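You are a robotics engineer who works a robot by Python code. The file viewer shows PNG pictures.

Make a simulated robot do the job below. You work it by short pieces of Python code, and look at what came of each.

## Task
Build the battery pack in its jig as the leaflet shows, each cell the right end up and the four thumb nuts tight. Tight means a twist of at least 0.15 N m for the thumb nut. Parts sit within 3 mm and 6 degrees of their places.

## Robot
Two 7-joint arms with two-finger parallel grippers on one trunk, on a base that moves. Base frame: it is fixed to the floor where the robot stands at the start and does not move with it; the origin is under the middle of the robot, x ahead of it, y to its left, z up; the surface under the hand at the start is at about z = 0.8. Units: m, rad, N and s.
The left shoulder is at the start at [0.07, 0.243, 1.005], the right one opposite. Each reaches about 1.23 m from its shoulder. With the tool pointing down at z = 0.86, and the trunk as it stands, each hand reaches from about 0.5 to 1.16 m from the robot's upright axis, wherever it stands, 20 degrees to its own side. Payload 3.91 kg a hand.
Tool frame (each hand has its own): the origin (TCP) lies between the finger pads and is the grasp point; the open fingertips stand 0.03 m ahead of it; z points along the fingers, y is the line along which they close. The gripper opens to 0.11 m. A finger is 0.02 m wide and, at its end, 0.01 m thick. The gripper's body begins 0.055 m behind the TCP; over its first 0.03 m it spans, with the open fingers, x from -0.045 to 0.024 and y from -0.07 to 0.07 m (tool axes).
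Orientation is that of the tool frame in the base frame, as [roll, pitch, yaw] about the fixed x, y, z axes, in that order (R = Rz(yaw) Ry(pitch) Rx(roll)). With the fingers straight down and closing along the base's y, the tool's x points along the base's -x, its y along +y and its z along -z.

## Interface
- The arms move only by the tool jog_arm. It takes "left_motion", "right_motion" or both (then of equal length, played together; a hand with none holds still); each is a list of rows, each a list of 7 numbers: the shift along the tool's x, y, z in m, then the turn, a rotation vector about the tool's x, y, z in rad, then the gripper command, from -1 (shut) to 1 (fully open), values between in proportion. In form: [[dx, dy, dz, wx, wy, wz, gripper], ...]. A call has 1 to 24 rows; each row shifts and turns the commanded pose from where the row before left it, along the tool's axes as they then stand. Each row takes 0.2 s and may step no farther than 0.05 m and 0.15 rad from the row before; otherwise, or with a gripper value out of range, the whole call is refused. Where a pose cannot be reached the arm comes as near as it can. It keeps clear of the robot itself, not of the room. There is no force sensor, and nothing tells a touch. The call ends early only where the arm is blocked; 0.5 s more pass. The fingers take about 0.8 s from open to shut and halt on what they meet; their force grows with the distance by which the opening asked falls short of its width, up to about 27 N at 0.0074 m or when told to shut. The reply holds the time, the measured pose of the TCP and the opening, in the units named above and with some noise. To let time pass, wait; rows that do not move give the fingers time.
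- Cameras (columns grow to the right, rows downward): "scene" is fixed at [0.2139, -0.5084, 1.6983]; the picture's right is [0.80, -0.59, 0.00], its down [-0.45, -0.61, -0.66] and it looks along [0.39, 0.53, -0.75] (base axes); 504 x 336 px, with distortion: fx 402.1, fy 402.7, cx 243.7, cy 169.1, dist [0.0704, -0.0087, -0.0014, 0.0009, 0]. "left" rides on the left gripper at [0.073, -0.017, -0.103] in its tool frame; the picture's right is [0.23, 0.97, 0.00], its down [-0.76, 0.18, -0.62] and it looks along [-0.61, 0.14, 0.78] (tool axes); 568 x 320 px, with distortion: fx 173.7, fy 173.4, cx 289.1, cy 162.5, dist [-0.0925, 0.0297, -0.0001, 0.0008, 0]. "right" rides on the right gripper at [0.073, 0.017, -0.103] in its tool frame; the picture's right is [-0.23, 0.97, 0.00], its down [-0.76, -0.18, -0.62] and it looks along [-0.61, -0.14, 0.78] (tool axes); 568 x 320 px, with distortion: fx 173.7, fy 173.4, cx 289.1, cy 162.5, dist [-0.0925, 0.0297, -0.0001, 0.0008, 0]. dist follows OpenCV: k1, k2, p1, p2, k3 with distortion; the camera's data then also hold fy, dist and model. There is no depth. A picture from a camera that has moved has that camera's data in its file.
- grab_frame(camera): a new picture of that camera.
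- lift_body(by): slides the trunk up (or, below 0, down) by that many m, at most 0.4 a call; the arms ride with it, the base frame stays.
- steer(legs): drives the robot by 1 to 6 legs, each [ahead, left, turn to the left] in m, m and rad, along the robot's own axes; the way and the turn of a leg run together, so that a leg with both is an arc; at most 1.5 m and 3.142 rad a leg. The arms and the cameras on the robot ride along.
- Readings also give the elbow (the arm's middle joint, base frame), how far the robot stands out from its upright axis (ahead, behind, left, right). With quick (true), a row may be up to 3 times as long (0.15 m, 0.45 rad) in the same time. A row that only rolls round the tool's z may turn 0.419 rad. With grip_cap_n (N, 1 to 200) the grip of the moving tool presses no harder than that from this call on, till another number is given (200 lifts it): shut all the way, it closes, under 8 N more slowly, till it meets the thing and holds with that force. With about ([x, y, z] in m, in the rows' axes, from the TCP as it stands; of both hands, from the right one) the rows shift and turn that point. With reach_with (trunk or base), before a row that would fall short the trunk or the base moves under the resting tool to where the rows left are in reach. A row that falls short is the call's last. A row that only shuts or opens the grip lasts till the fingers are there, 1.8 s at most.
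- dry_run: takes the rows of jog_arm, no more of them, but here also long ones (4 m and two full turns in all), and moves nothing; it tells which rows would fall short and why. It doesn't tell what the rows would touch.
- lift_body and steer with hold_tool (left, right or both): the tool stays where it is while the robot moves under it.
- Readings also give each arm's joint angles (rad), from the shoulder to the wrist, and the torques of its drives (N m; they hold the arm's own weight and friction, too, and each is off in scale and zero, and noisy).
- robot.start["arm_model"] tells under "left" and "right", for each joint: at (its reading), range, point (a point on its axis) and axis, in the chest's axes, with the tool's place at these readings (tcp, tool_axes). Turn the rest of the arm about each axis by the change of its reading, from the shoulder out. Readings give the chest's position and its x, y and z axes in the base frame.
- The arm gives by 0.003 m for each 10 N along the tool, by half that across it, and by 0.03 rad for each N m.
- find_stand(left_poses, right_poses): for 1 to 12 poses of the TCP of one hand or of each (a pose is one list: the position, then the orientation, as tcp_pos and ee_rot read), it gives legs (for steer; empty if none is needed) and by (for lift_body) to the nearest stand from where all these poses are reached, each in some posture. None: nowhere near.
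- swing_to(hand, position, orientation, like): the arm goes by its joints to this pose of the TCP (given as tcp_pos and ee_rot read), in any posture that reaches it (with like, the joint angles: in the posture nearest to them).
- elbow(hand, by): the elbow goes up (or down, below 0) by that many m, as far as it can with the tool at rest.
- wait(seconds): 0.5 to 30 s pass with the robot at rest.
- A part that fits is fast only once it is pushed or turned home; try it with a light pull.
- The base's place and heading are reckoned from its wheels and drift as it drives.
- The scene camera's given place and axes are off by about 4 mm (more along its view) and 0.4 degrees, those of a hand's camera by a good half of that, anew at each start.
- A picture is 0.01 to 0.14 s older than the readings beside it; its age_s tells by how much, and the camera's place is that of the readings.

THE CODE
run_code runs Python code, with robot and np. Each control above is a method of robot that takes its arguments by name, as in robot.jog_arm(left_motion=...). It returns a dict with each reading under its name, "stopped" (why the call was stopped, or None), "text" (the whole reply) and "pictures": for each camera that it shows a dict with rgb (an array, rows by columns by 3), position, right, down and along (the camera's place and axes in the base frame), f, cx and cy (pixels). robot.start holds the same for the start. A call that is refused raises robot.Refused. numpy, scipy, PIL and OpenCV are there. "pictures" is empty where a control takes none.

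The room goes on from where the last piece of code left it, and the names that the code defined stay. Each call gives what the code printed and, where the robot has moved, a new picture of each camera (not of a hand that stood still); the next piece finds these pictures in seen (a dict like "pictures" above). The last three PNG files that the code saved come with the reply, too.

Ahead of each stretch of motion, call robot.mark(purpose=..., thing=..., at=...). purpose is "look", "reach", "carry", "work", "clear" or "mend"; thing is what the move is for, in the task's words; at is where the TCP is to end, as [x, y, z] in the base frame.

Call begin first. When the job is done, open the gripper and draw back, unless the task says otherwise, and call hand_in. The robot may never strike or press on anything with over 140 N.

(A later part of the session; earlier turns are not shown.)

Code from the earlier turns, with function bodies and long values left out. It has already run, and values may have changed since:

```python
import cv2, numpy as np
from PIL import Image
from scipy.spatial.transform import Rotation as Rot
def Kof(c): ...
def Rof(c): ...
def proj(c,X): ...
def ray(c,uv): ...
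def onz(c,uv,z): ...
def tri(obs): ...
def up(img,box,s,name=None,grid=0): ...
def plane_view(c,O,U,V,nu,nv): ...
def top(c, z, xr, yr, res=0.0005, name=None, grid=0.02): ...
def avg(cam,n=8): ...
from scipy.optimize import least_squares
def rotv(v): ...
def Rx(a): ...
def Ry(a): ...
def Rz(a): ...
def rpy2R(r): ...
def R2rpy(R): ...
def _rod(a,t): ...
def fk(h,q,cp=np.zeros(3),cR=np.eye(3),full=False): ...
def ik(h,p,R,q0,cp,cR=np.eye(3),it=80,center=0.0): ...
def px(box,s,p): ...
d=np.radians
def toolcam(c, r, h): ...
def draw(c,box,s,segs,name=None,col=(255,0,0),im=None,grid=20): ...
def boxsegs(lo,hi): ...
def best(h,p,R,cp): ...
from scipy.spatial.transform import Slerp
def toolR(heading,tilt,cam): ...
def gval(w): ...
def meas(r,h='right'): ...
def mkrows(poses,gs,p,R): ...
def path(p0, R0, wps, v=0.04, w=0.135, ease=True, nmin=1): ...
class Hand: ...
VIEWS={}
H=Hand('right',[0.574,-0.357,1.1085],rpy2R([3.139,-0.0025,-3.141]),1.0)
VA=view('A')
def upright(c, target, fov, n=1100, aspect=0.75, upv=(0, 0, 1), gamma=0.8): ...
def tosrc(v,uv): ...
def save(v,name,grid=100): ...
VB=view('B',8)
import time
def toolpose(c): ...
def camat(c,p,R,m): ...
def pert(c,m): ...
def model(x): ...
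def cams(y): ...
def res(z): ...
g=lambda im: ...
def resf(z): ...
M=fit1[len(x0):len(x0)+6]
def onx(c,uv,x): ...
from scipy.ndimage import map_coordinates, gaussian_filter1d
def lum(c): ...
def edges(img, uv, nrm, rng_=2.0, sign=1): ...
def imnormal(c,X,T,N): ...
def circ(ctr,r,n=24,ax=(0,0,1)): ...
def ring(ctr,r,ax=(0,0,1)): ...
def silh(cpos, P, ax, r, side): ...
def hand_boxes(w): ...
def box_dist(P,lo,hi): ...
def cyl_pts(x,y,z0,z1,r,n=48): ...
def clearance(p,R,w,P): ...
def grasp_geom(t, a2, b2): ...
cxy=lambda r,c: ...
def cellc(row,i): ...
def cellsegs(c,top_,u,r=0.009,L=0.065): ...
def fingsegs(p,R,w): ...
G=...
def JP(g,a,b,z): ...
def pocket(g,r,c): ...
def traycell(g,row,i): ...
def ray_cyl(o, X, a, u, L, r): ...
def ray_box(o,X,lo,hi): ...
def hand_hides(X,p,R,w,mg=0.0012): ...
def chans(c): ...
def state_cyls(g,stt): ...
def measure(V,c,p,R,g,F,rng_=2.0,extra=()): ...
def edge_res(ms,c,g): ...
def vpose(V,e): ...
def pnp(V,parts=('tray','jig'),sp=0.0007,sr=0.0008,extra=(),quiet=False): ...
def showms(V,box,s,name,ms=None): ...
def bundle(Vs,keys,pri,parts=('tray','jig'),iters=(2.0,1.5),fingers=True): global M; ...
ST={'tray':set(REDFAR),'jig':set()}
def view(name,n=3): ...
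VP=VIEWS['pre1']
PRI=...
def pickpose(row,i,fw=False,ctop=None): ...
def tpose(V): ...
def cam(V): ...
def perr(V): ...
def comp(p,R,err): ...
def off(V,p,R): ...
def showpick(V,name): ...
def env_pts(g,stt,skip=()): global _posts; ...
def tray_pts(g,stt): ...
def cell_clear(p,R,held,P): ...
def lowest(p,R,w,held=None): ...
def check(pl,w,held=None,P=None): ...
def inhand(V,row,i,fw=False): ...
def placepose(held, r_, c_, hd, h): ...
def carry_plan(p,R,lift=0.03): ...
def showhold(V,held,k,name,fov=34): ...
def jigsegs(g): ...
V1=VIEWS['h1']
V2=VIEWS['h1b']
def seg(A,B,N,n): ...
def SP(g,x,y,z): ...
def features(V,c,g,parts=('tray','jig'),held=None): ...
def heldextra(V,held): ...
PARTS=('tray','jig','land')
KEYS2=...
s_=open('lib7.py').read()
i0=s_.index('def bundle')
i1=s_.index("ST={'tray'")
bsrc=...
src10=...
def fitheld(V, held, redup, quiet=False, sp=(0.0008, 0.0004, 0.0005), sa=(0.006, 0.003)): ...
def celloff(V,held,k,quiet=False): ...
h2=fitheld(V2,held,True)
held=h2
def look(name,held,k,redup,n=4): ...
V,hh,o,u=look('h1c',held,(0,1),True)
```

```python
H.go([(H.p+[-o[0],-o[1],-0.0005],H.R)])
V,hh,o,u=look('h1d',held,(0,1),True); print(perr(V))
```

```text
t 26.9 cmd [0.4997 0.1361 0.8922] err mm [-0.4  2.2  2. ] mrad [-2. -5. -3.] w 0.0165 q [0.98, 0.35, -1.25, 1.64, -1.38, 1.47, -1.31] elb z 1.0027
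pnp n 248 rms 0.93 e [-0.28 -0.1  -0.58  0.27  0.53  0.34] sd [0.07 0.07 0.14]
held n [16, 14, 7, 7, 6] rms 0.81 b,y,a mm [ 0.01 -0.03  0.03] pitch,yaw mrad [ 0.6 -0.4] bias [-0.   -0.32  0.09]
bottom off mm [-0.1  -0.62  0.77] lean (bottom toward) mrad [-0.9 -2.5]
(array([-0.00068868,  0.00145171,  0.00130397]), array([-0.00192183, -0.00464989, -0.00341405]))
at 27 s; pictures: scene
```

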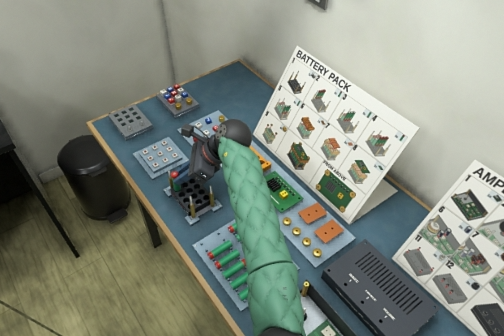

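```python
H.go([(H.p+[0.0,0.00035,-0.0005],H.R),(H.p+[0.0,0.00035,-0.0048],H.R)],v=0.0016,ease=False)
print(H.r['right_joint torques'],VIEWS['h1d']['r']['right_joint torques'])
V,hh,o,u=look('h1e',held,(0,1),True); print(perr(V)); showhold(V,hh,(0,1),'a.png',30)
```

```text
t 28.1 cmd [0.4997 0.1364 0.8874] err mm [-0.4  1.3  2.6] mrad [-2. -1. -2.] w 0.0165 q [0.97, 0.34, -1.26, 1.63, -1.38, 1.47, -1.32] elb z 1.0006
[43.48, 0.15, 16.83, 6.69, 0.08, -0.28, -0.08] [44.36, -0.77, 17.32, 8.51, 0.94, 0.01, -0.05]
pnp n 244 rms 0.86 e [0.25 0.32 0.49 0.22 1.13 0.42] sd [0.08 0.07 0.13]
held n [16, 13, 8, 7, 6] rms 0.77 b,y,a mm [ 0.09 -0.09  0.07] pitch,yaw mrad [ 4.8 -1.4] bias [-0.03 -0.36  0.08]
bottom off mm [-0.38 -0.08 -2.82] lean (bottom toward) mrad [-10.2   0.3]
(array([-0.00029341,  0.00151888,  0.00243626]), array([-0.00087138,  0.00058725, -0.00168426]))
at 28 s; pictures: scene, right, a.png
```

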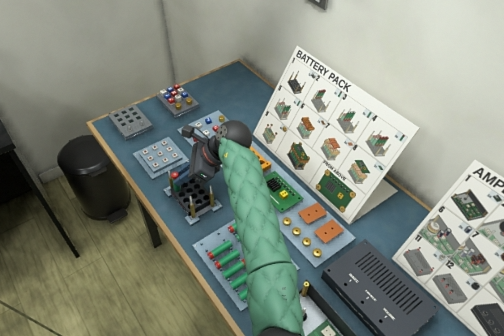

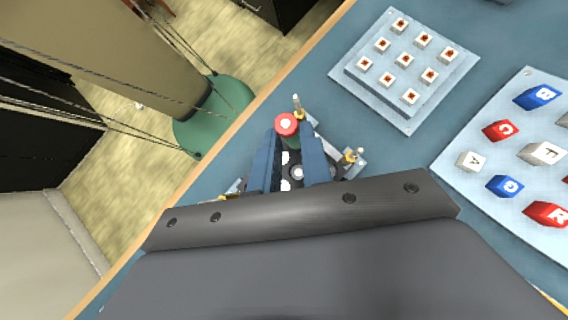

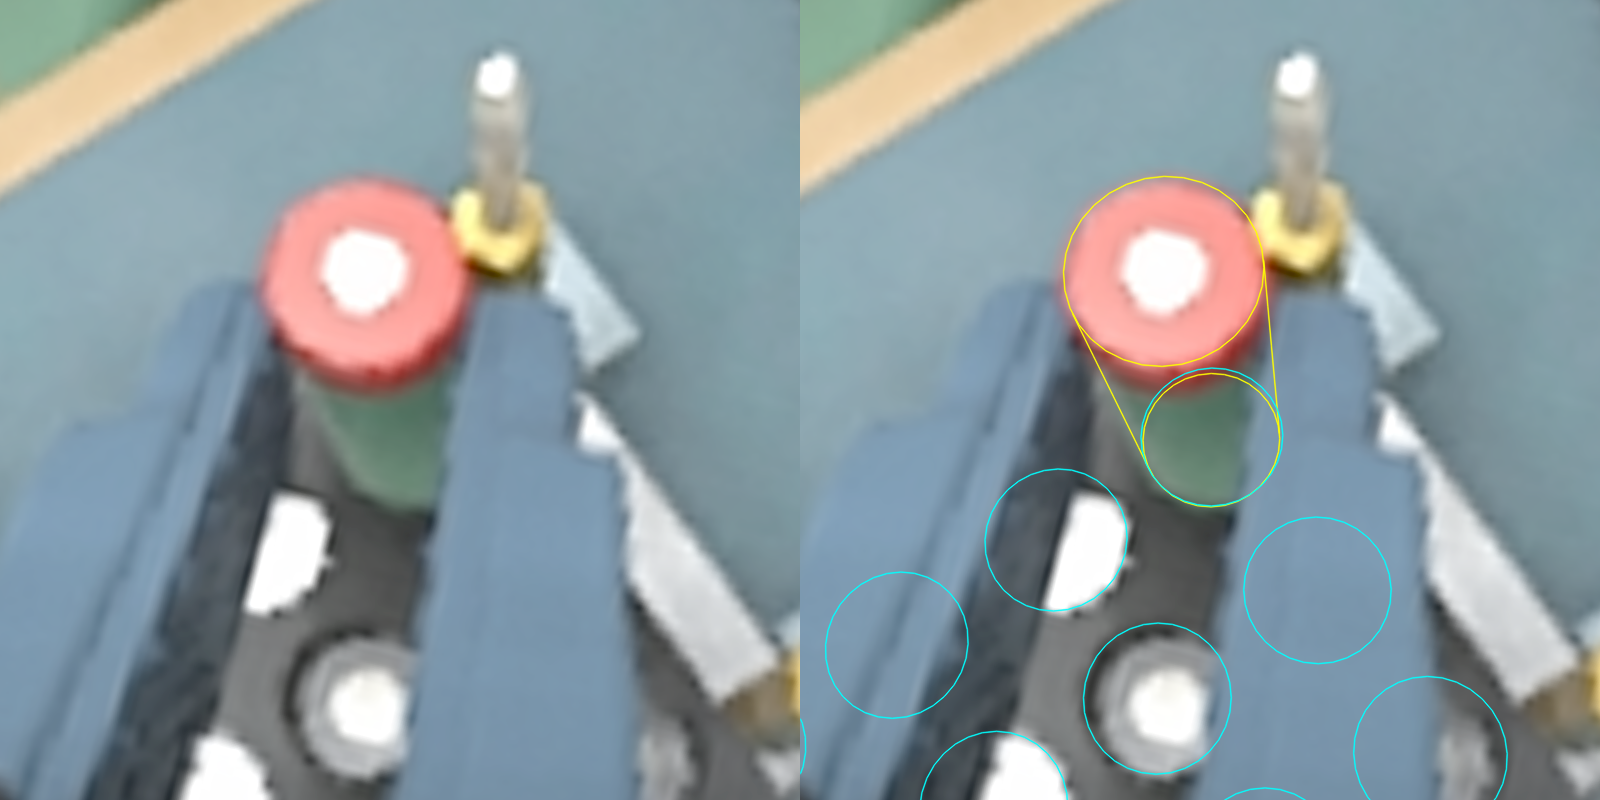

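```python
H.go([(H.p+[0.0,0.0,-0.003],H.R)],v=0.0016,ease=False)
print(H.r['right_joint torques'])
V,hh,o,u=look('h1f',held,(0,1),True); print(perr(V))
```

```text
t 28.6 cmd [0.4997 0.1364 0.8844] err mm [ 1.7 -0.   0.4] mrad [-4. -1. -1.] w 0.0165 q [0.97, 0.34, -1.26, 1.62, -1.38, 1.47, -1.32] elb z 0.9982
[45.44, 0.78, 18.01, 7.99, 0.35, -0.36, -0.02]
pnp n 255 rms 0.81 e [-0.52  0.64  0.74  0.62  1.85  0.04] sd [0.07 0.07 0.14]
held n [16, 14, 7, 6, 6] rms 0.80 b,y,a mm [ 0.1  -0.06  0.09] pitch,yaw mrad [31. -2.] bias [ 0.15 -0.18  0.03]
bottom off mm [-0.86  0.38 -6.91] lean (bottom toward) mrad [-31.8  14.5]
(array([0.00033946, 0.00122341, 0.00133794]), array([-0.00217813,  0.00121234, -0.00159147]))
at 29 s; pictures: scene, right
```

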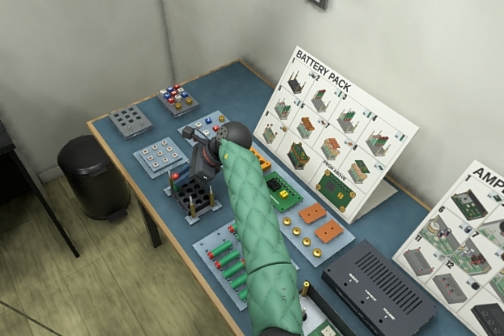

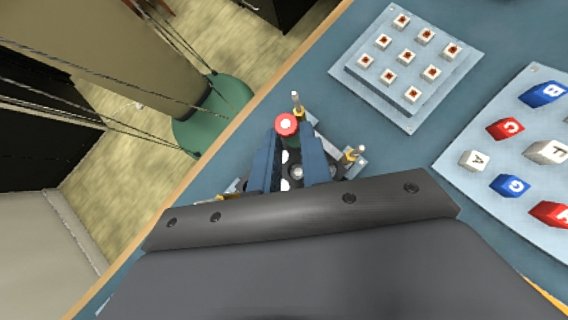

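```python
H.go([(H.p+[0.0,0.0,-0.0118],H.R)],v=0.005,ease=False)
print(H.r['right_joint torques'])
V=view('h1g',4); V['extra']=heldextra(V,held); pnp(V,PARTS,extra=V['extra']); celloff(V,held,(0,1)); print(perr(V))
robot.mark(purpose='clear',thing='cell 1',at=list(H.p+[0,0,0.05]))
H.grip(gval(0.0215)); ST['jig'].add((0,1))
V=view('h1h',4); pnp(V,PARTS); print(perr(V)); showhold(V,held,(0,1),'a.png',30)
```

```text
t 29.6 cmd [0.4997 0.1364 0.8726] err mm [0.4 0.4 1.6] mrad [-4. -4. -3.] w 0.0165 q [0.96, 0.34, -1.26, 1.61, -1.39, 1.46, -1.34] elb z 0.9933
[44.17, 0.65, 17.81, 7.96, 0.43, -0.25, -0.06]
pnp n 274 rms 1.08 e [-0.09  0.62 -0.1   1.06  1.32 -0.26] sd [0.07 0.07 0.13]
bottom off mm [  0.82  -0.91 -19.01] lean (bottom toward) mrad [-3.9 -2.9]
(array([0.00042773, 0.00082973, 0.00102598]), array([-0.00218299, -0.0009669 , -0.00205912]))
t 30.4 cmd [0.4997 0.1364 0.8726] err mm [0.4 1.7 1. ] mrad [-3. -0. -0.] w 0.0218 q [0.96, 0.34, -1.26, 1.61, -1.39, 1.46, -1.34] elb z 0.9933
pnp n 259 rms 1.09 e [-0.02  0.15  0.79  0.74  0.85 -0.6 ] sd [0.08 0.07 0.14]
(array([0.00095494, 0.00087463, 0.00153193]), array([-2.97631850e-03,  5.82403418e-05, -2.33608612e-03]))
at 30 s; pictures: scene, right, a.png
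```

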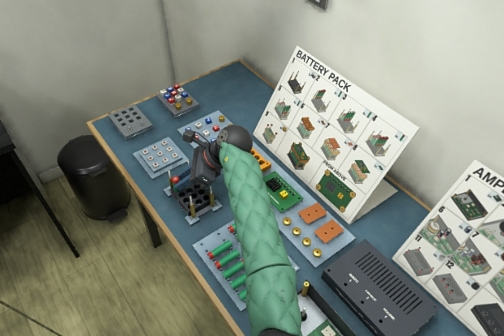

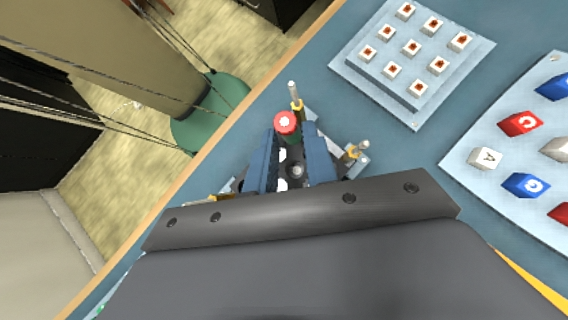

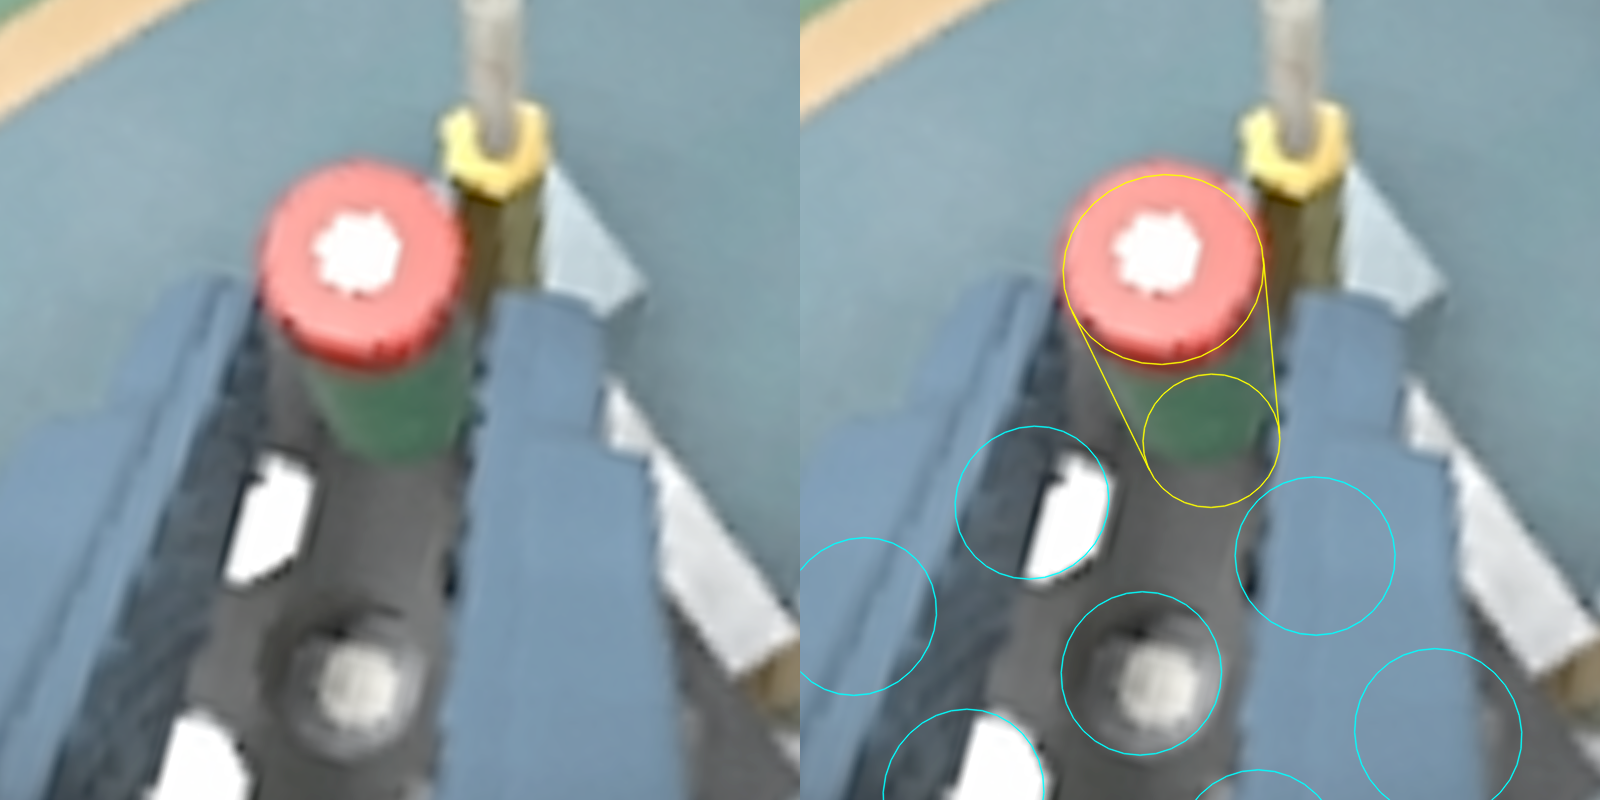

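```python
def env_pts(g,stt,skip=()):
    P=[]
    for a in (1,-1):
        for b in (1,-1):
            q=JP(g,a*g['px'],b*g['py'],0); P+=[cyl_pts(q[0],q[1],0.861,0.8948,0.0021,12),cyl_pts(q[0],q[1],0.83,0.8614,0.0053,16)]
    for k in stt['jig']:
        if k in skip: continue
        q=pocket(g,*k); P.append(cyl_pts(q[0],q[1],0.84,g['zp']+0.0452,0.0092,36))
    return np.vstack(P)
def margin(held,k,hd,s_,P):
    p,R=placepose(held,k[0],k[1],hd,-s_)
    return min(clearance(p,R,0.0218,P),clearance(p,R,0.0175,P))
jig=set(ST['jig'])
for b2 in (-0.0045,-0.0038):
  nomheld=grasp_geom(d(45),0.013,b2); nomheld=(nomheld[0]+0.0003*np.array([.707,0,.707]),nomheld[1]); print('b2',b2)
  jig=set(ST['jig'])
  for c_ in (1,2,3,4):
    for r_ in (0,1,2):
        if (r_,c_) in jig: continue
        P=env_pts(G,{'jig':{k for k in jig if abs(k[0]-r_)<2 and abs(k[1]-c_)<2}}); line=''
        rg=range(60,150,3) if r_==0 else np.arange(118,152,1.0)
        for s_ in (0.007,0.012,0.019):
            out=[(margin(nomheld,(r_,c_),hd,s_,P),hd) for hd in rg]; b=max(out); okk=[int(h) for v,h in out if v>0.003]
            line+='  s%d: %.1f@%d %s'%(s_*1e3,b[0]*1e3,b[1],okk[-3:] if r_==0 else '')
        print(c_,r_,line); jig.add((r_,c_))
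```

```text
b2 -0.0045
1 1   s7: 5.8@143   s12: 5.8@143   s19: 4.0@148 
1 2   s7: 3.1@134   s12: 3.1@134   s19: 1.4@128 
2 0   s7: 11.5@87 [129, 132, 135]  s12: 8.2@84 [105, 108, 111]  s19: 5.2@84 [84, 87]
2 1   s7: 3.6@135   s12: 3.6@135   s19: 2.4@132 
2 2   s7: 3.6@135   s12: 3.6@135   s19: 3.6@135 
3 0   s7: 6.1@81 [129, 132, 135]  s12: 6.1@81 [129, 132, 135]  s19: 6.1@81 [78, 81, 84]
3 1   s7: 2.7@132   s12: 2.0@130   s19: 2.0@130 
3 2   s7: 1.7@141   s12: 1.7@141   s19: 1.7@141 
4 0   s7: 5.0@72 [72, 75, 78]  s12: 3.6@72 [72]  s19: 3.4@72 [72]
4 1   s7: 1.9@140   s12: 1.9@140   s19: 1.9@140 
4 2   s7: 0.5@125   s12: -0.5@121   s19: -0.8@120 
b2 -0.0038
1 1   s7: 6.3@143   s12: 6.3@143   s19: 4.3@148 
1 2   s7: 3.8@134   s12: 3.8@134   s19: 2.1@128 
2 0   s7: 12.0@84 [132, 135, 138]  s12: 8.0@84 [105, 108, 111]  s19: 5.1@84 [84, 87]
2 1   s7: 3.7@135   s12: 3.7@135   s19: 2.4@129 
2 2   s7: 4.3@135   s12: 4.3@135   s19: 4.3@135 
3 0   s7: 6.1@81 [132, 135, 138]  s12: 6.1@81 [132, 135, 138]  s19: 6.1@81 [78, 81, 84]
3 1   s7: 2.9@131   s12: 2.4@129   s19: 2.4@129 
3 2   s7: 2.1@142   s12: 2.0@142   s19: 2.0@142 
4 0   s7: 4.7@72 [72, 75, 78]  s12: 3.5@72 [72]  s19: 3.4@72 [72]
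4 1   s7: 2.4@141   s12: 2.4@141   s19: 2.4@141 
4 2   s7: 0.5@124   s12: -0.3@120   s19: -0.6@119
at 30 s; pictures: none, as the robot has not moved
```

```python
src11 = r'''
CTOP,CU=grasp_geom(d(45),0.013,-0.0042)
ERRPICK=[np.array([0.0001,0.0002,0.0012]),np.array([-0.0035,0.0015,0.0])]
WOPEN=0.0215
def transfer(p,R,lift,drop,zmid=None,v=0.04,w=0.14,fr=0.5):
    # up by lift, across while turning, down by drop; one flowing path
    sl=Slerp([0,1],Rot.from_matrix([H.R,R])); a=H.p+[0,0,lift]; b=p+[0,0,drop]; mid=(1-fr)*a+fr*b
    if zmid is not None: mid[2]=zmid
    return H.plan([(a,H.R),(mid,sl(fr).as_matrix()),(b,R)],v=v,w=w)
def descend(p0,R0,p,R,steps):
    u=np.cumsum(steps)/np.sum(steps); sl=Slerp([0,1],Rot.from_matrix([R0,R])); return [(p0+(p-p0)*t,sl(min(t,1)).as_matrix()) for t in u]
def to_pick(row,i,fw=False,ctop=None,lift=None):
    p,R=pickpose(row,i,fw,ctop); pc,Rc=comp(p+[0,0,0.015],R,ERRPICK)
    lift=max(0.0,0.934-H.p[2]) if lift is None else lift
    pl=transfer(pc,Rc,lift,0.022,zmid=0.935); pl+=descend(*pl[-1],pc,Rc,[0.014,0.006,0.002])
    ck=check(pl,WOPEN); print('rows',len(pl),'clear',ck[1:,0].min().round(4),'low',ck[:,2].min().round(4)); t=H.dry(pl)
    assert 'every row' in t,t
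    assert ck[2:-2,0].min()>0.003,ck[:,0].round(4)
    robot.mark(purpose='reach',thing='cell %d'%(len(ST['jig'])+1),at=list(p))
    H.run(pl,gval(WOPEN)); V=view('pre%d%d'%(row,i),3); pnp(V,('tray','jig')); print(off(V,p+[0,0,0.015],R),[np.round(a*1e3,1) for a in perr(V)]); return V
def do_pick(V,row,i,fw=False,ctop=None,close=True):
    p,R=pickpose(row,i,fw,ctop); pc,Rc=comp(p,R,perr(V))
    pl=descend(H.p,H.R,pc+[0,0,0.0105],Rc,[1])+descend(pc+[0,0,0.0105],Rc,pc,Rc,[0.0075,0.003])
    H.run(pl,show=False); V=view('at%d%d'%(row,i),3); pnp(V,('tray','jig')); print(off(V,p,R),[np.round(a*1e3,1) for a in perr(V)])
    dp=tpose(V)[0]-p
    if close and abs(dp[1])<0.0014 and abs(dp[2])<0.0012 and dp[0]*(-1 if fw else 1)<0.0018:
        return close_pick(row,i,fw)
    print('NOT CLOSED'); return None
def close_pick(row,i,fw=False):
    H.grip(-1.0); V=view('gr%d%d'%(row,i),3); pnp(V,('tray','jig'),quiet=True); held=inhand(V,row,i,fw); ST['tray'].discard((row,i))
    assert 0.0155<V['r']['right_grip_width']<0.0178
    print('held',held[0].round(4),held[1].round(4)); return held
'''
open('lib11.py','w').write(src11); exec(src11)
V=to_pick(0,3); showpick(V,'a.png')
```

```text
rows 25 clear 0.0055 low 0.8242
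t 36.1 cmd [ 0.5045 -0.1312  0.8526] err mm [1.2 0.1 1.9] mrad [ 0. -2.  5.] w 0.0218 q [1.19, 0.64, -1.59, 1.65, -1.23, 1.76, 1.03] elb z 1.1176
pnp n 365 rms 0.84 e [-0.46 -0.29 -0.17 -0.01 -0.15 -0.83] sd [0.05 0.03 0.04]
off mm [ 0.28 -0.89  0.2 ] mrad [ 3.2 -2.9  2.2] [array([ 0.4, -0.7,  1.4]), array([-0.3, -1.4,  2.2])]
at 36 s; pictures: scene, right, a.png
```

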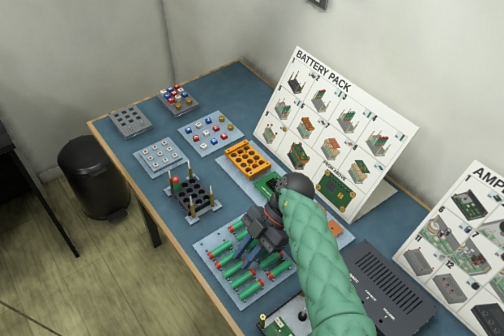

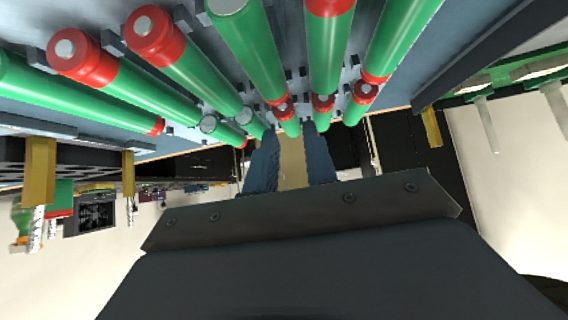

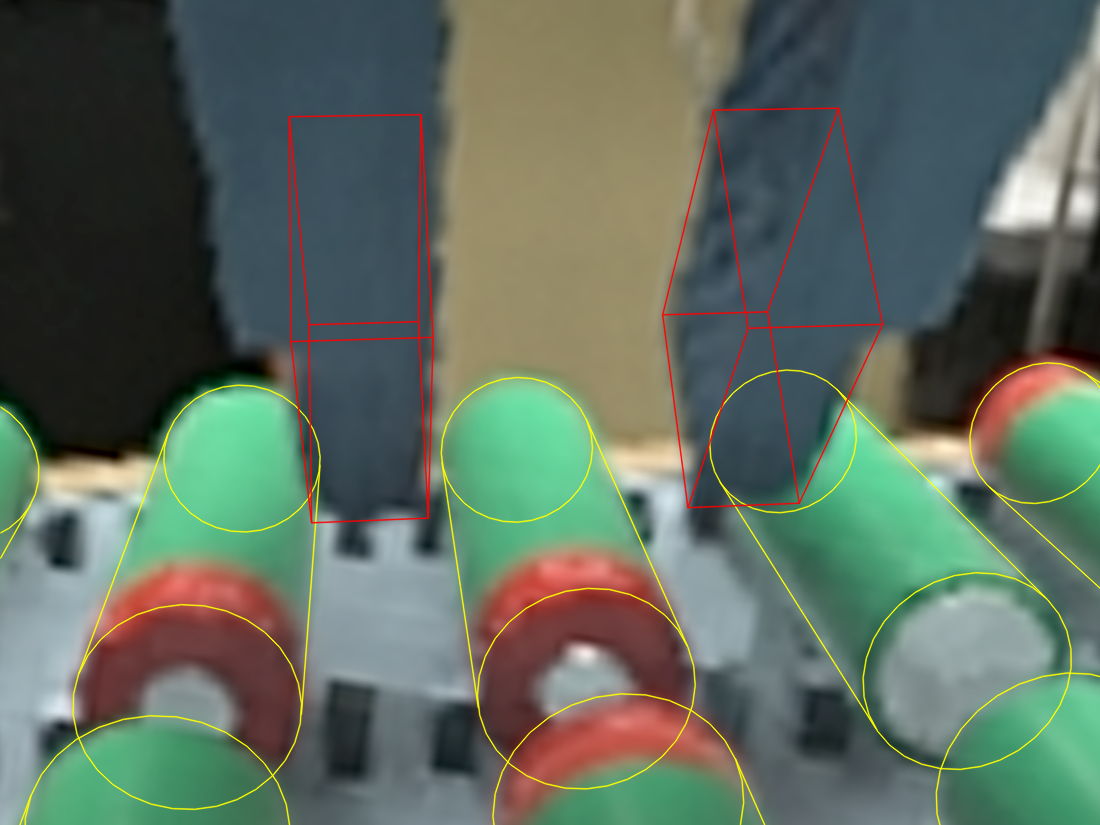

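```python
src12 = r'''
ERRPLACE=[np.array([0.0002,0.0012,0.0013]),np.array([-0.002,-0.003,-0.003])]
DH=np.array([0.00035,-0.00025,0.00035])   # seen in-hand offset against the tray geometry
def fit24(p,R,lift,drop,zmid,extra=0):
    for v,w in ((0.04,0.135),(0.045,0.142),(0.048,0.147)):
        pl=transfer(p,R,lift,drop,zmid,v,w)
        if len(pl)+extra<=24 and okrows(pl): break
    return pl
def okrows(pl):
    rows=np.array(mkrows(pl,[0]*len(pl),H.p,H.R)); return np.linalg.norm(rows[:,:3],axis=1).max()<0.0499 and np.linalg.norm(rows[:,3:6],axis=1).max()<0.1499
def to_pick(row,i,fw=False,ctop=None,lift=None):
    p,R=pickpose(row,i,fw,ctop); pc,Rc=comp(p+[0,0,0.015],R,ERRPICK)
    lift=max(0.0,0.930-H.p[2]) if lift is None else lift
    pl=fit24(pc,Rc,lift,0.016,0.935,2); pl+=descend(*pl[-1],pc,Rc,[0.012,0.004])
    ck=check(pl,WOPEN); print('rows',len(pl),'clear',ck[1:,0].min().round(4),'low',ck[:,2].min().round(4)); t=H.dry(pl)
    assert 'every row' in t,t
    assert ck[2:-2,0].min()>0.003,ck[:,0].round(4)
    robot.mark(purpose='reach',thing='cell %d'%(len(ST['jig'])+1),at=list(p))
    H.run(pl,gval(WOPEN)); V=view('pre%d%d'%(row,i),3); pnp(V,('tray','jig')); print(off(V,p+[0,0,0.015],R),[np.round(a*1e3,1) for a in perr(V)]); return V
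def to_place(held,k,hd,redup,hover=0.005):
    held=(held[0]+DH,held[1])
    p,R=placepose(held,k[0],k[1],hd,0.080); pc,Rc=comp(p,R,ERRPLACE)
    pl=fit24(pc,Rc,0.03,0.0,pc[2]-0.006); ck=check(pl,0.0165,held); print('rows',len(pl),ck[1:].min(0).round(4)); t=H.dry(pl)
    assert 'every row' in t,t
    assert ck[1:,:2].min()>0.006,ck.round(4)
    robot.mark(purpose='carry',thing='cell %d'%(len(ST['jig'])+1),at=list(placepose(held,k[0],k[1],hd,-0.015)[0]))
    H.run(pl); V,hh,o,u=look('top%d%d'%k,held,k,redup,3); e1=perr(V); print([np.round(a*1e3,1) for a in e1])
    e=[0.5*(e1[0]+ERRPLACE[0]),0.5*(e1[1]+ERRPLACE[1])] if abs(hd-138)<15 else [e1[0]+[0,0,0.0003],e1[1]]
    p,R=placepose(hh,k[0],k[1],hd,hover); pc,Rc=comp(p,R,e)
    pl=descend(H.p,H.R,pc+[0,0,0.045],Rc,[0.012,0.018])+descend(pc+[0,0,0.045],Rc,pc,Rc,[0.02,0.015,0.007,0.003])
    ck=check(pl,0.0175,hh); print(ck.min(0).round(4)); assert ck[:,:2].min()>0.001,ck.round(4)
    H.run(pl); V,hh,o,u=look('hov%d%d'%k,hh,k,redup); print([np.round(a*1e3,1) for a in perr(V)])
    return V,hh
def peek(name,held,k):
    V=view(name,3); V['extra']=heldextra(V,held); pnp(V,PARTS,extra=V['extra'],sp=0.0008,sr=0.0007); o,u=celloff(V,held,k); V['off']=o
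    print([np.round(a*1e3,1) for a in perr(V)],V['r']['right_joint torques']); return V
def enter(V,held,k,depth=0.005,gain=0.9):
    o,u=celloff(V,held,k,True); a=H.p+[-gain*o[0],-gain*o[1],-(o[2]-0.0028)]
    pl=[(a,H.R)]+descend(a,H.R,a-[0,0,0.0028+depth],H.R,[0.0018,0.0016,0.002,0.0024])
    H.run(pl); V2=peek('in%d%d'%k,held,k); return V2
def seat(V,held,k,s_):
    o,u=celloff(V,held,k,True); dz=-s_-o[2]
    pl=[]
    if dz<-0.001:
        n=max(1,int(np.ceil(-dz/0.005))); pl=descend(H.p,H.R,H.p+[-0.5*o[0],-0.5*o[1],dz],H.R,[1]*n); H.run(pl,show=False)
    robot.mark(purpose='clear',thing='cell %d'%(len(ST['jig'])+1),at=list(H.p+[0,0,0.05]))
    H.grip(gval(WOPEN)); ST['jig'].add(k)
    V=view('rel%d%d'%k,3); pnp(V,PARTS,sp=0.0008,sr=0.0007); return V
'''
open('lib12.py','w').write(src12); exec(src12)
held=do_pick(V,0,3)
if held is not None:
    V,held=to_place(held,(1,1),146,True); showhold(V,held,(1,1),'a.png',30)
```

```text
pnp n 268 rms 1.19 e [-0.87 -0.52 -0.39  1.86  0.45 -0.32] sd [0.04 0.03 0.04]
off mm [-0.03  0.15 -0.32] mrad [-0.4  2.4 -3.4] [array([ 0.3, -0.5,  1.1]), array([-0.8,  1. , -1.2])]
t 37.8 cmd [ 0.5042 -0.1303  0.8374] err mm [1. 1. 0.] mrad [-2.  3.  0.] w 0.0165 q [1.18, 0.63, -1.6, 1.63, -1.24, 1.75, 1.03] elb z 1.1048
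held [0.0158 0.     0.0175] [-0.7054  0.      0.7088]
rows 22 [0.0322 0.0132 0.8474]
t 42.6 cmd [0.5232 0.1385 0.9721] err mm [-1.2  1.2  2.2] mrad [-2. -6. -5.] w 0.0165 q [1.05, 0.31, -1.19, 1.62, -1.31, 1.58, -1.31] elb z 1.0359
pnp n 232 rms 0.64 e [ 0.67  0.35 -0.88 -0.39  0.07  0.22] sd [0.14 0.16 0.2 ]
held n [16, 16, 8, 6, 6] rms 0.93 b,y,a mm [ 0.1  -0.21  0.01] pitch,yaw mrad [3.5 0.4] bias [ 0.02 -0.17 -0.01]
bottom off mm [-0.46 -0.15 79.52] lean (bottom toward) mrad [-0.2  1.5]
[array([-0.1,  1.1,  0.9]), array([-2.8, -5.4, -4.5])]
[0.0099 0.0055 0.8311]
t 44.3 cmd [0.5235 0.1387 0.8974] err mm [-0.5 -0.3  1.5] mrad [ 0. -4. -7.] w 0.0165 q [0.99, 0.31, -1.23, 1.56, -1.37, 1.55, -1.4] elb z 1.0032
pnp n 310 rms 0.97 e [-0.09  0.49 -0.34  0.62  1.54 -0.55] sd [0.08 0.07 0.11]
held n [16, 11, 8, 6, 6] rms 1.12 b,y,a mm [0.01 0.08 0.04] pitch,yaw mrad [2.7 2.5] bias [-0.02 -0.03 -0.14]
bottom off mm [-0.53 -0.26  5.26] lean (bottom toward) mrad [-3.5  7.2]
[array([-0.3,  0.3,  1.3]), array([ 1.2, -1.5, -6.6])]
at 44 s; pictures: scene, right, a.png
```

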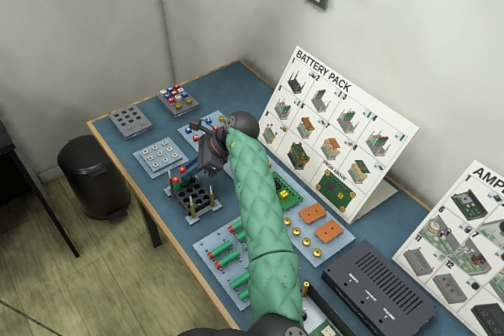

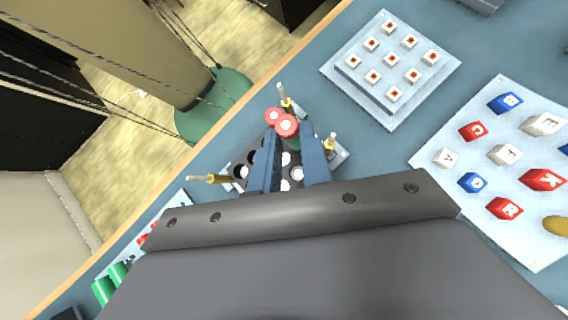

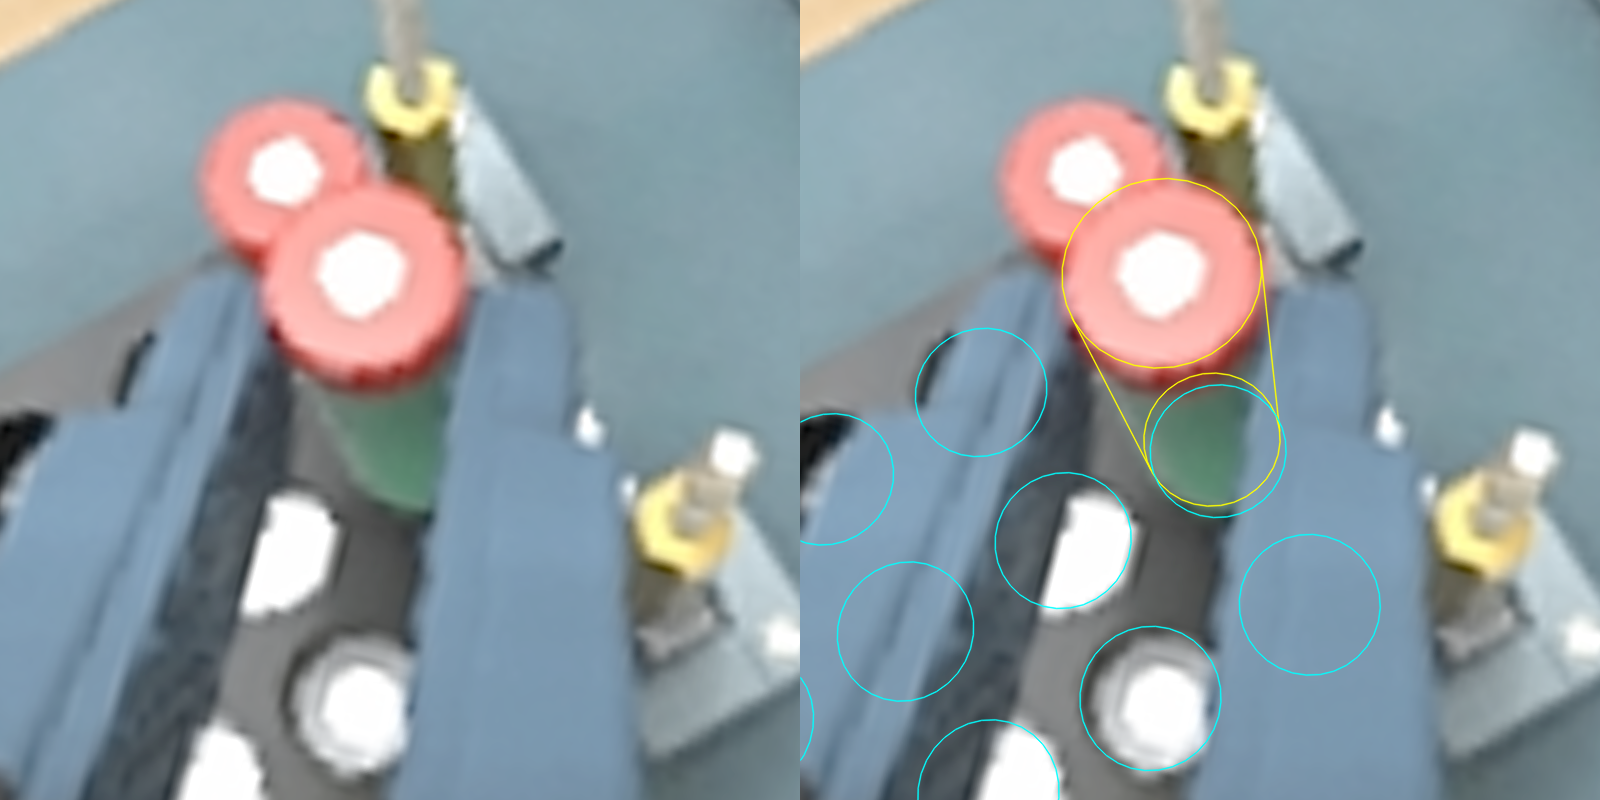

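```python
def jigtop(V,z=None,res=0.00016,rings=True):
    z=G['zp'] if z is None else z
    xr=(G['jx']-0.048,G['jx']+0.048); yr=(G['jy']-0.064,G['jy']+0.064)
    im=top(cam(V),z,xr,yr,res,None,0); im=(255*(im/255.)**0.7).astype(np.uint8)
    if rings:
      for r_ in range(3):
        for c_ in (1,2,3,4):
            q=pocket(G,r_,c_); cv2.circle(im,(int(round((yr[1]-q[1])/res*16)),int(round((xr[1]-q[0])/res*16))),int(0.0093/res*16),(0,255,255),1,cv2.LINE_AA,4)
    return im
Image.fromarray(np.vstack([np.hstack([jigtop(VIEWS['top11']),jigtop(VIEWS['hov11'])]),np.hstack([jigtop(VIEWS['h1b']),jigtop(VIEWS['h1h'])])])).save('a.png')
showms(VIEWS['hov11'],(170,60,400,215),6,'b.png')
```

```text
at 44 s; pictures: a.png, b.png
```

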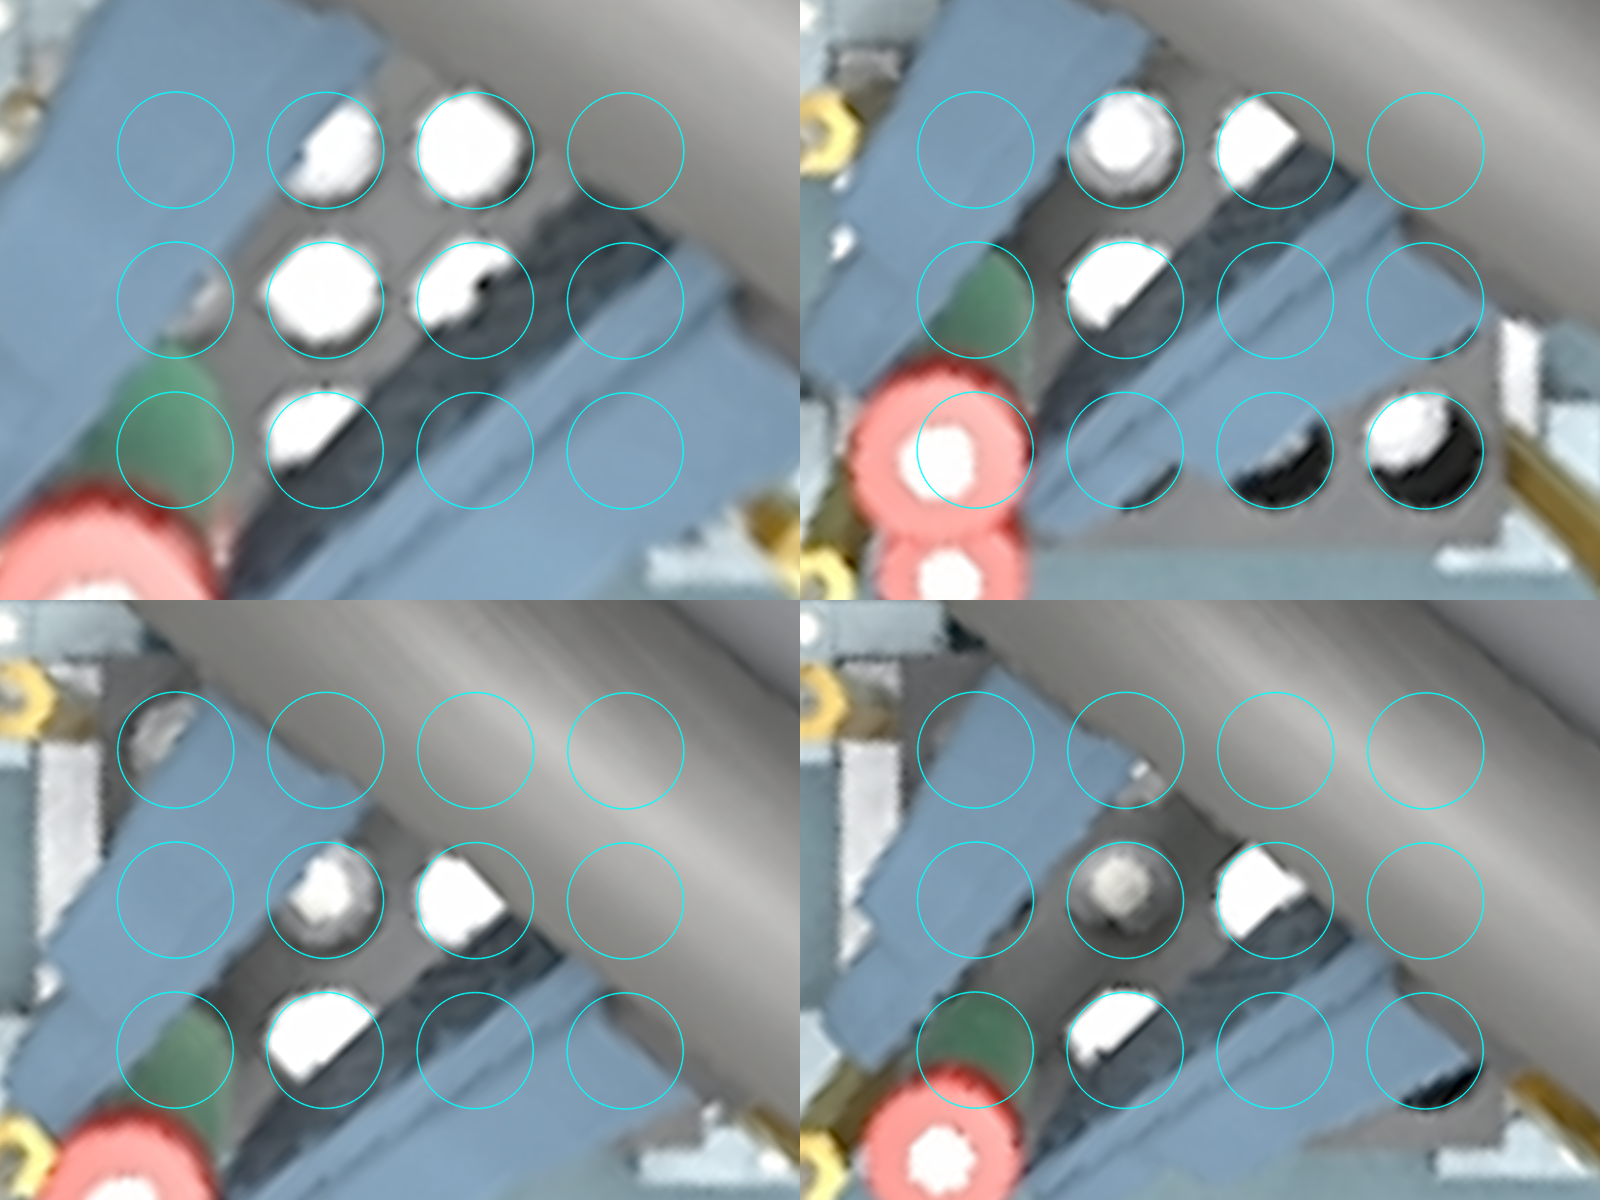

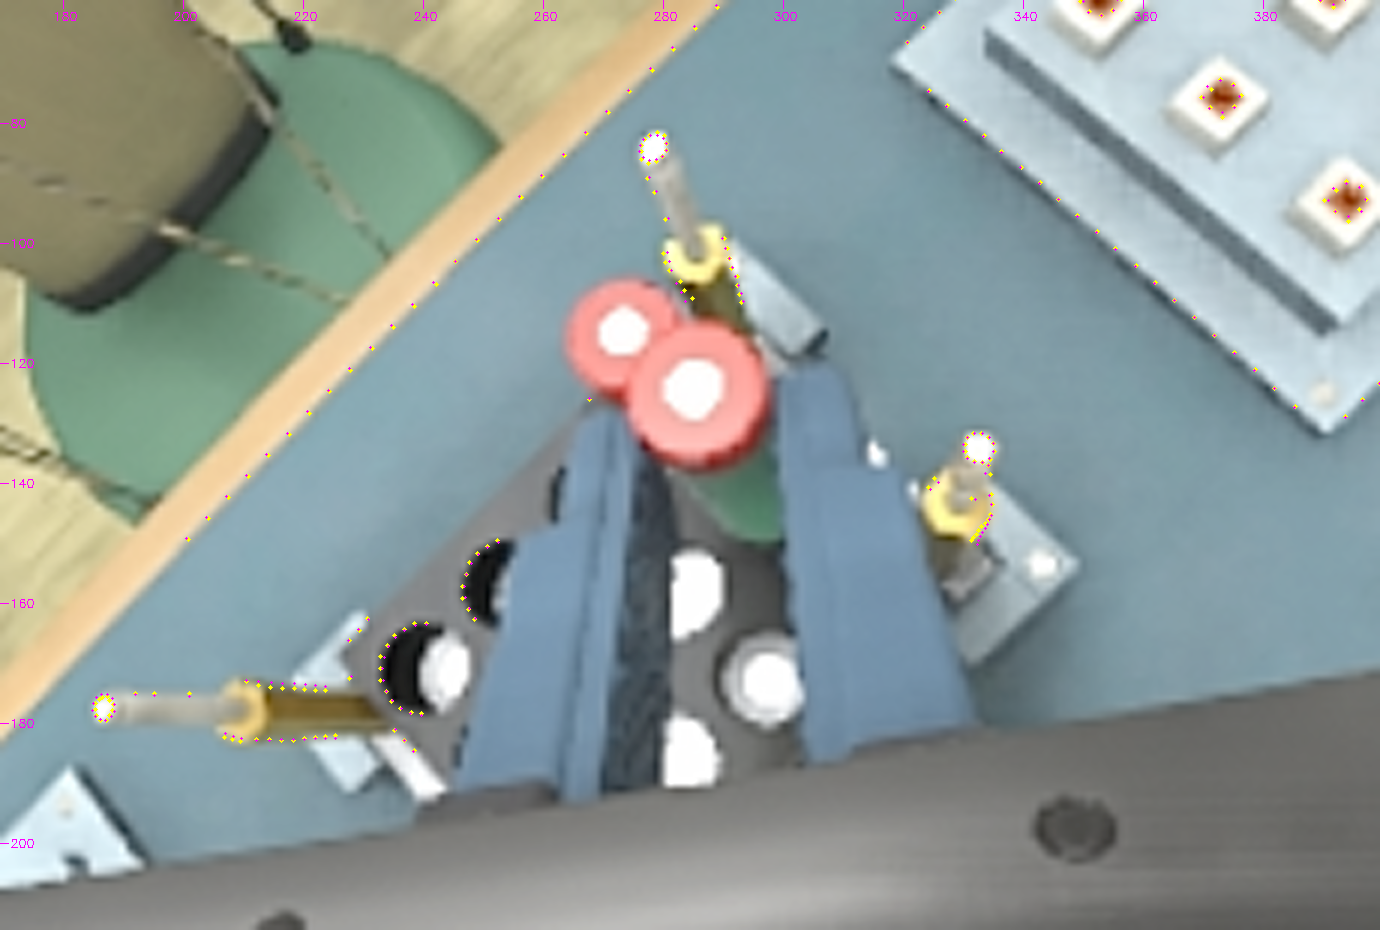

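```python
KEYS2=[k for k in KEYS2 if k!='my0']
BV=['A','B','pre1','h1','h1b','h1h','top11','hov11','pre03']
t0=time.time(); bundle([VIEWS[n] for n in BV],KEYS2,PRI,PARTS,iters=(1.3,)); print(time.time()-t0)
hk=inhand(VIEWS['gr03'],0,3); held=fitheld(V,(hk[0]+DH,hk[1]),True); celloff(V,held,(1,1))
celloff(VIEWS['h1h'],h2,(0,1))
V=enter(V,held,(1,1))
```

```text
{'jx': (0.5034, 0.0004), 'jy': (0.1165, 0.0003), 'jyaw': (0.0006, 0.001), 'zp': (0.8281, 0.0004), 'rp': (0.0091, 0.0001), 'cx': (0.5136, 0.0004), 'cy': (-0.115, 0.0003), 'cyaw': (0.0003, 0.0012), 'zc': (0.8153, 0.0005), 'rc': (0.0091, 0.0001), 'cpx': (0.0422, 0.0001), 'cpy': (0.0322, 0.0001), 'lred': (0.0094, 0.0001), 'rdisc': (0.0075, 0.0001), 'rbut': (0.0038, 0.0001), 'px': (0.03, 0.0001), 'py': (0.055, 0.0001), 'b_p': (-0.0752, 0.0464), 'b_g': (-0.3203, 0.0607), 'b_d': (-0.0403, 0.1227), 'b_rod': (0.128, 0.0982), 'zr': (0.8948, 0.0004), 'rtip': (0.0017, 0.0001), 'zb': (0.863, 0.0009), 'rhex': (0.0054, 0.0001), 'bx': (0.0404, 0.0004), 'by': (0.0489, 0.0003), 'b_t': (0.1372, 0.1833), 'b_y': (0.0185, 0.1032), 'b_e': (-0.4879, 0.1671), 'sx': (0.5084, 0.0004), 'sy': (0.3064, 0.0007), 'sz': (0.8221, 0.0008), 'sp': (0.032, 0.0001), 'syaw': (0.0003, 0.0011), 'rs': (0.0035, 0.0001), 'kx0': (0.4461, 0.0004), 'kx1': (0.5706, 0.0004), 'ky0': (0.2445, 0.0005), 'mx0': (0.6085, 0.0005), 'tx': (0.404, 0.0003), 'kz': (0.806, 0.0007)}
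M [-0.17 -1.34 -0.19 -3.43  1.47 -0.44] [0.26 0.19 0.52 0.74 0.74 0.95] [0.001  0.0097 0.029 ]
 e [ 0.4 -0.6  1.   0.  -0.  -0.3] 386 0.41
 e [ 0.5  0.1  0.2  0.1 -0.2 -0.6] 722 0.49
 e [ 0.2  1.   0.2 -0.2  0.1  0.2] 515 0.54
 e [-0.3  0.2 -0.6  0.2 -0.1  0.3] 204 0.36
 e [-1.1 -0.8 -0.2  0.1 -0.3  0.1] 237 0.48
 e [-0.2  0.1  0.6  0.4 -0.  -0.3] 260 0.56
 e [ 0.5  0.  -0.8 -0.2 -0.1  0.5] 232 0.4
 e [-0.3  0.2 -0.1 -0.1  0.2 -0.1] 310 0.48
 e [-0.1 -0.4  0.2  0.  -0.  -0.2] 364 0.48
10.222414016723633
held n [16, 11, 8, 6, 6] rms 1.12 b,y,a mm [ 0.33 -0.09 -0.01] pitch,yaw mrad [4.5 3.3] bias [-0.06 -0.06 -0.23]
bottom off mm [-0.24 -0.43  5.1 ] lean (bottom toward) mrad [-0.6  5.8]
bottom off mm [  1.09  -0.56 -19.59] lean (bottom toward) mrad [-4.1 -4. ]
t 45.5 cmd [0.5237 0.1391 0.8873] err mm [-1.3 -0.7  0.3] mrad [-3. -4. -6.] w 0.0165 q [0.98, 0.3, -1.24, 1.54, -1.37, 1.54, -1.41] elb z 1.0032
pnp n 318 rms 0.96 e [ 0.33  0.23 -0.62  1.54  0.48  0.33] sd [0.07 0.06 0.11]
bottom off mm [-0.42 -0.03 -6.44] lean (bottom toward) mrad [-1.5  3.5]
[array([-0.9,  0.2,  0.1]), array([-1.9, -1.9, -6.1])] [45.07, -2.4, 17.2, 9.11, 0.85, -0.32, -0.05]
at 46 s; pictures: scene, right
```

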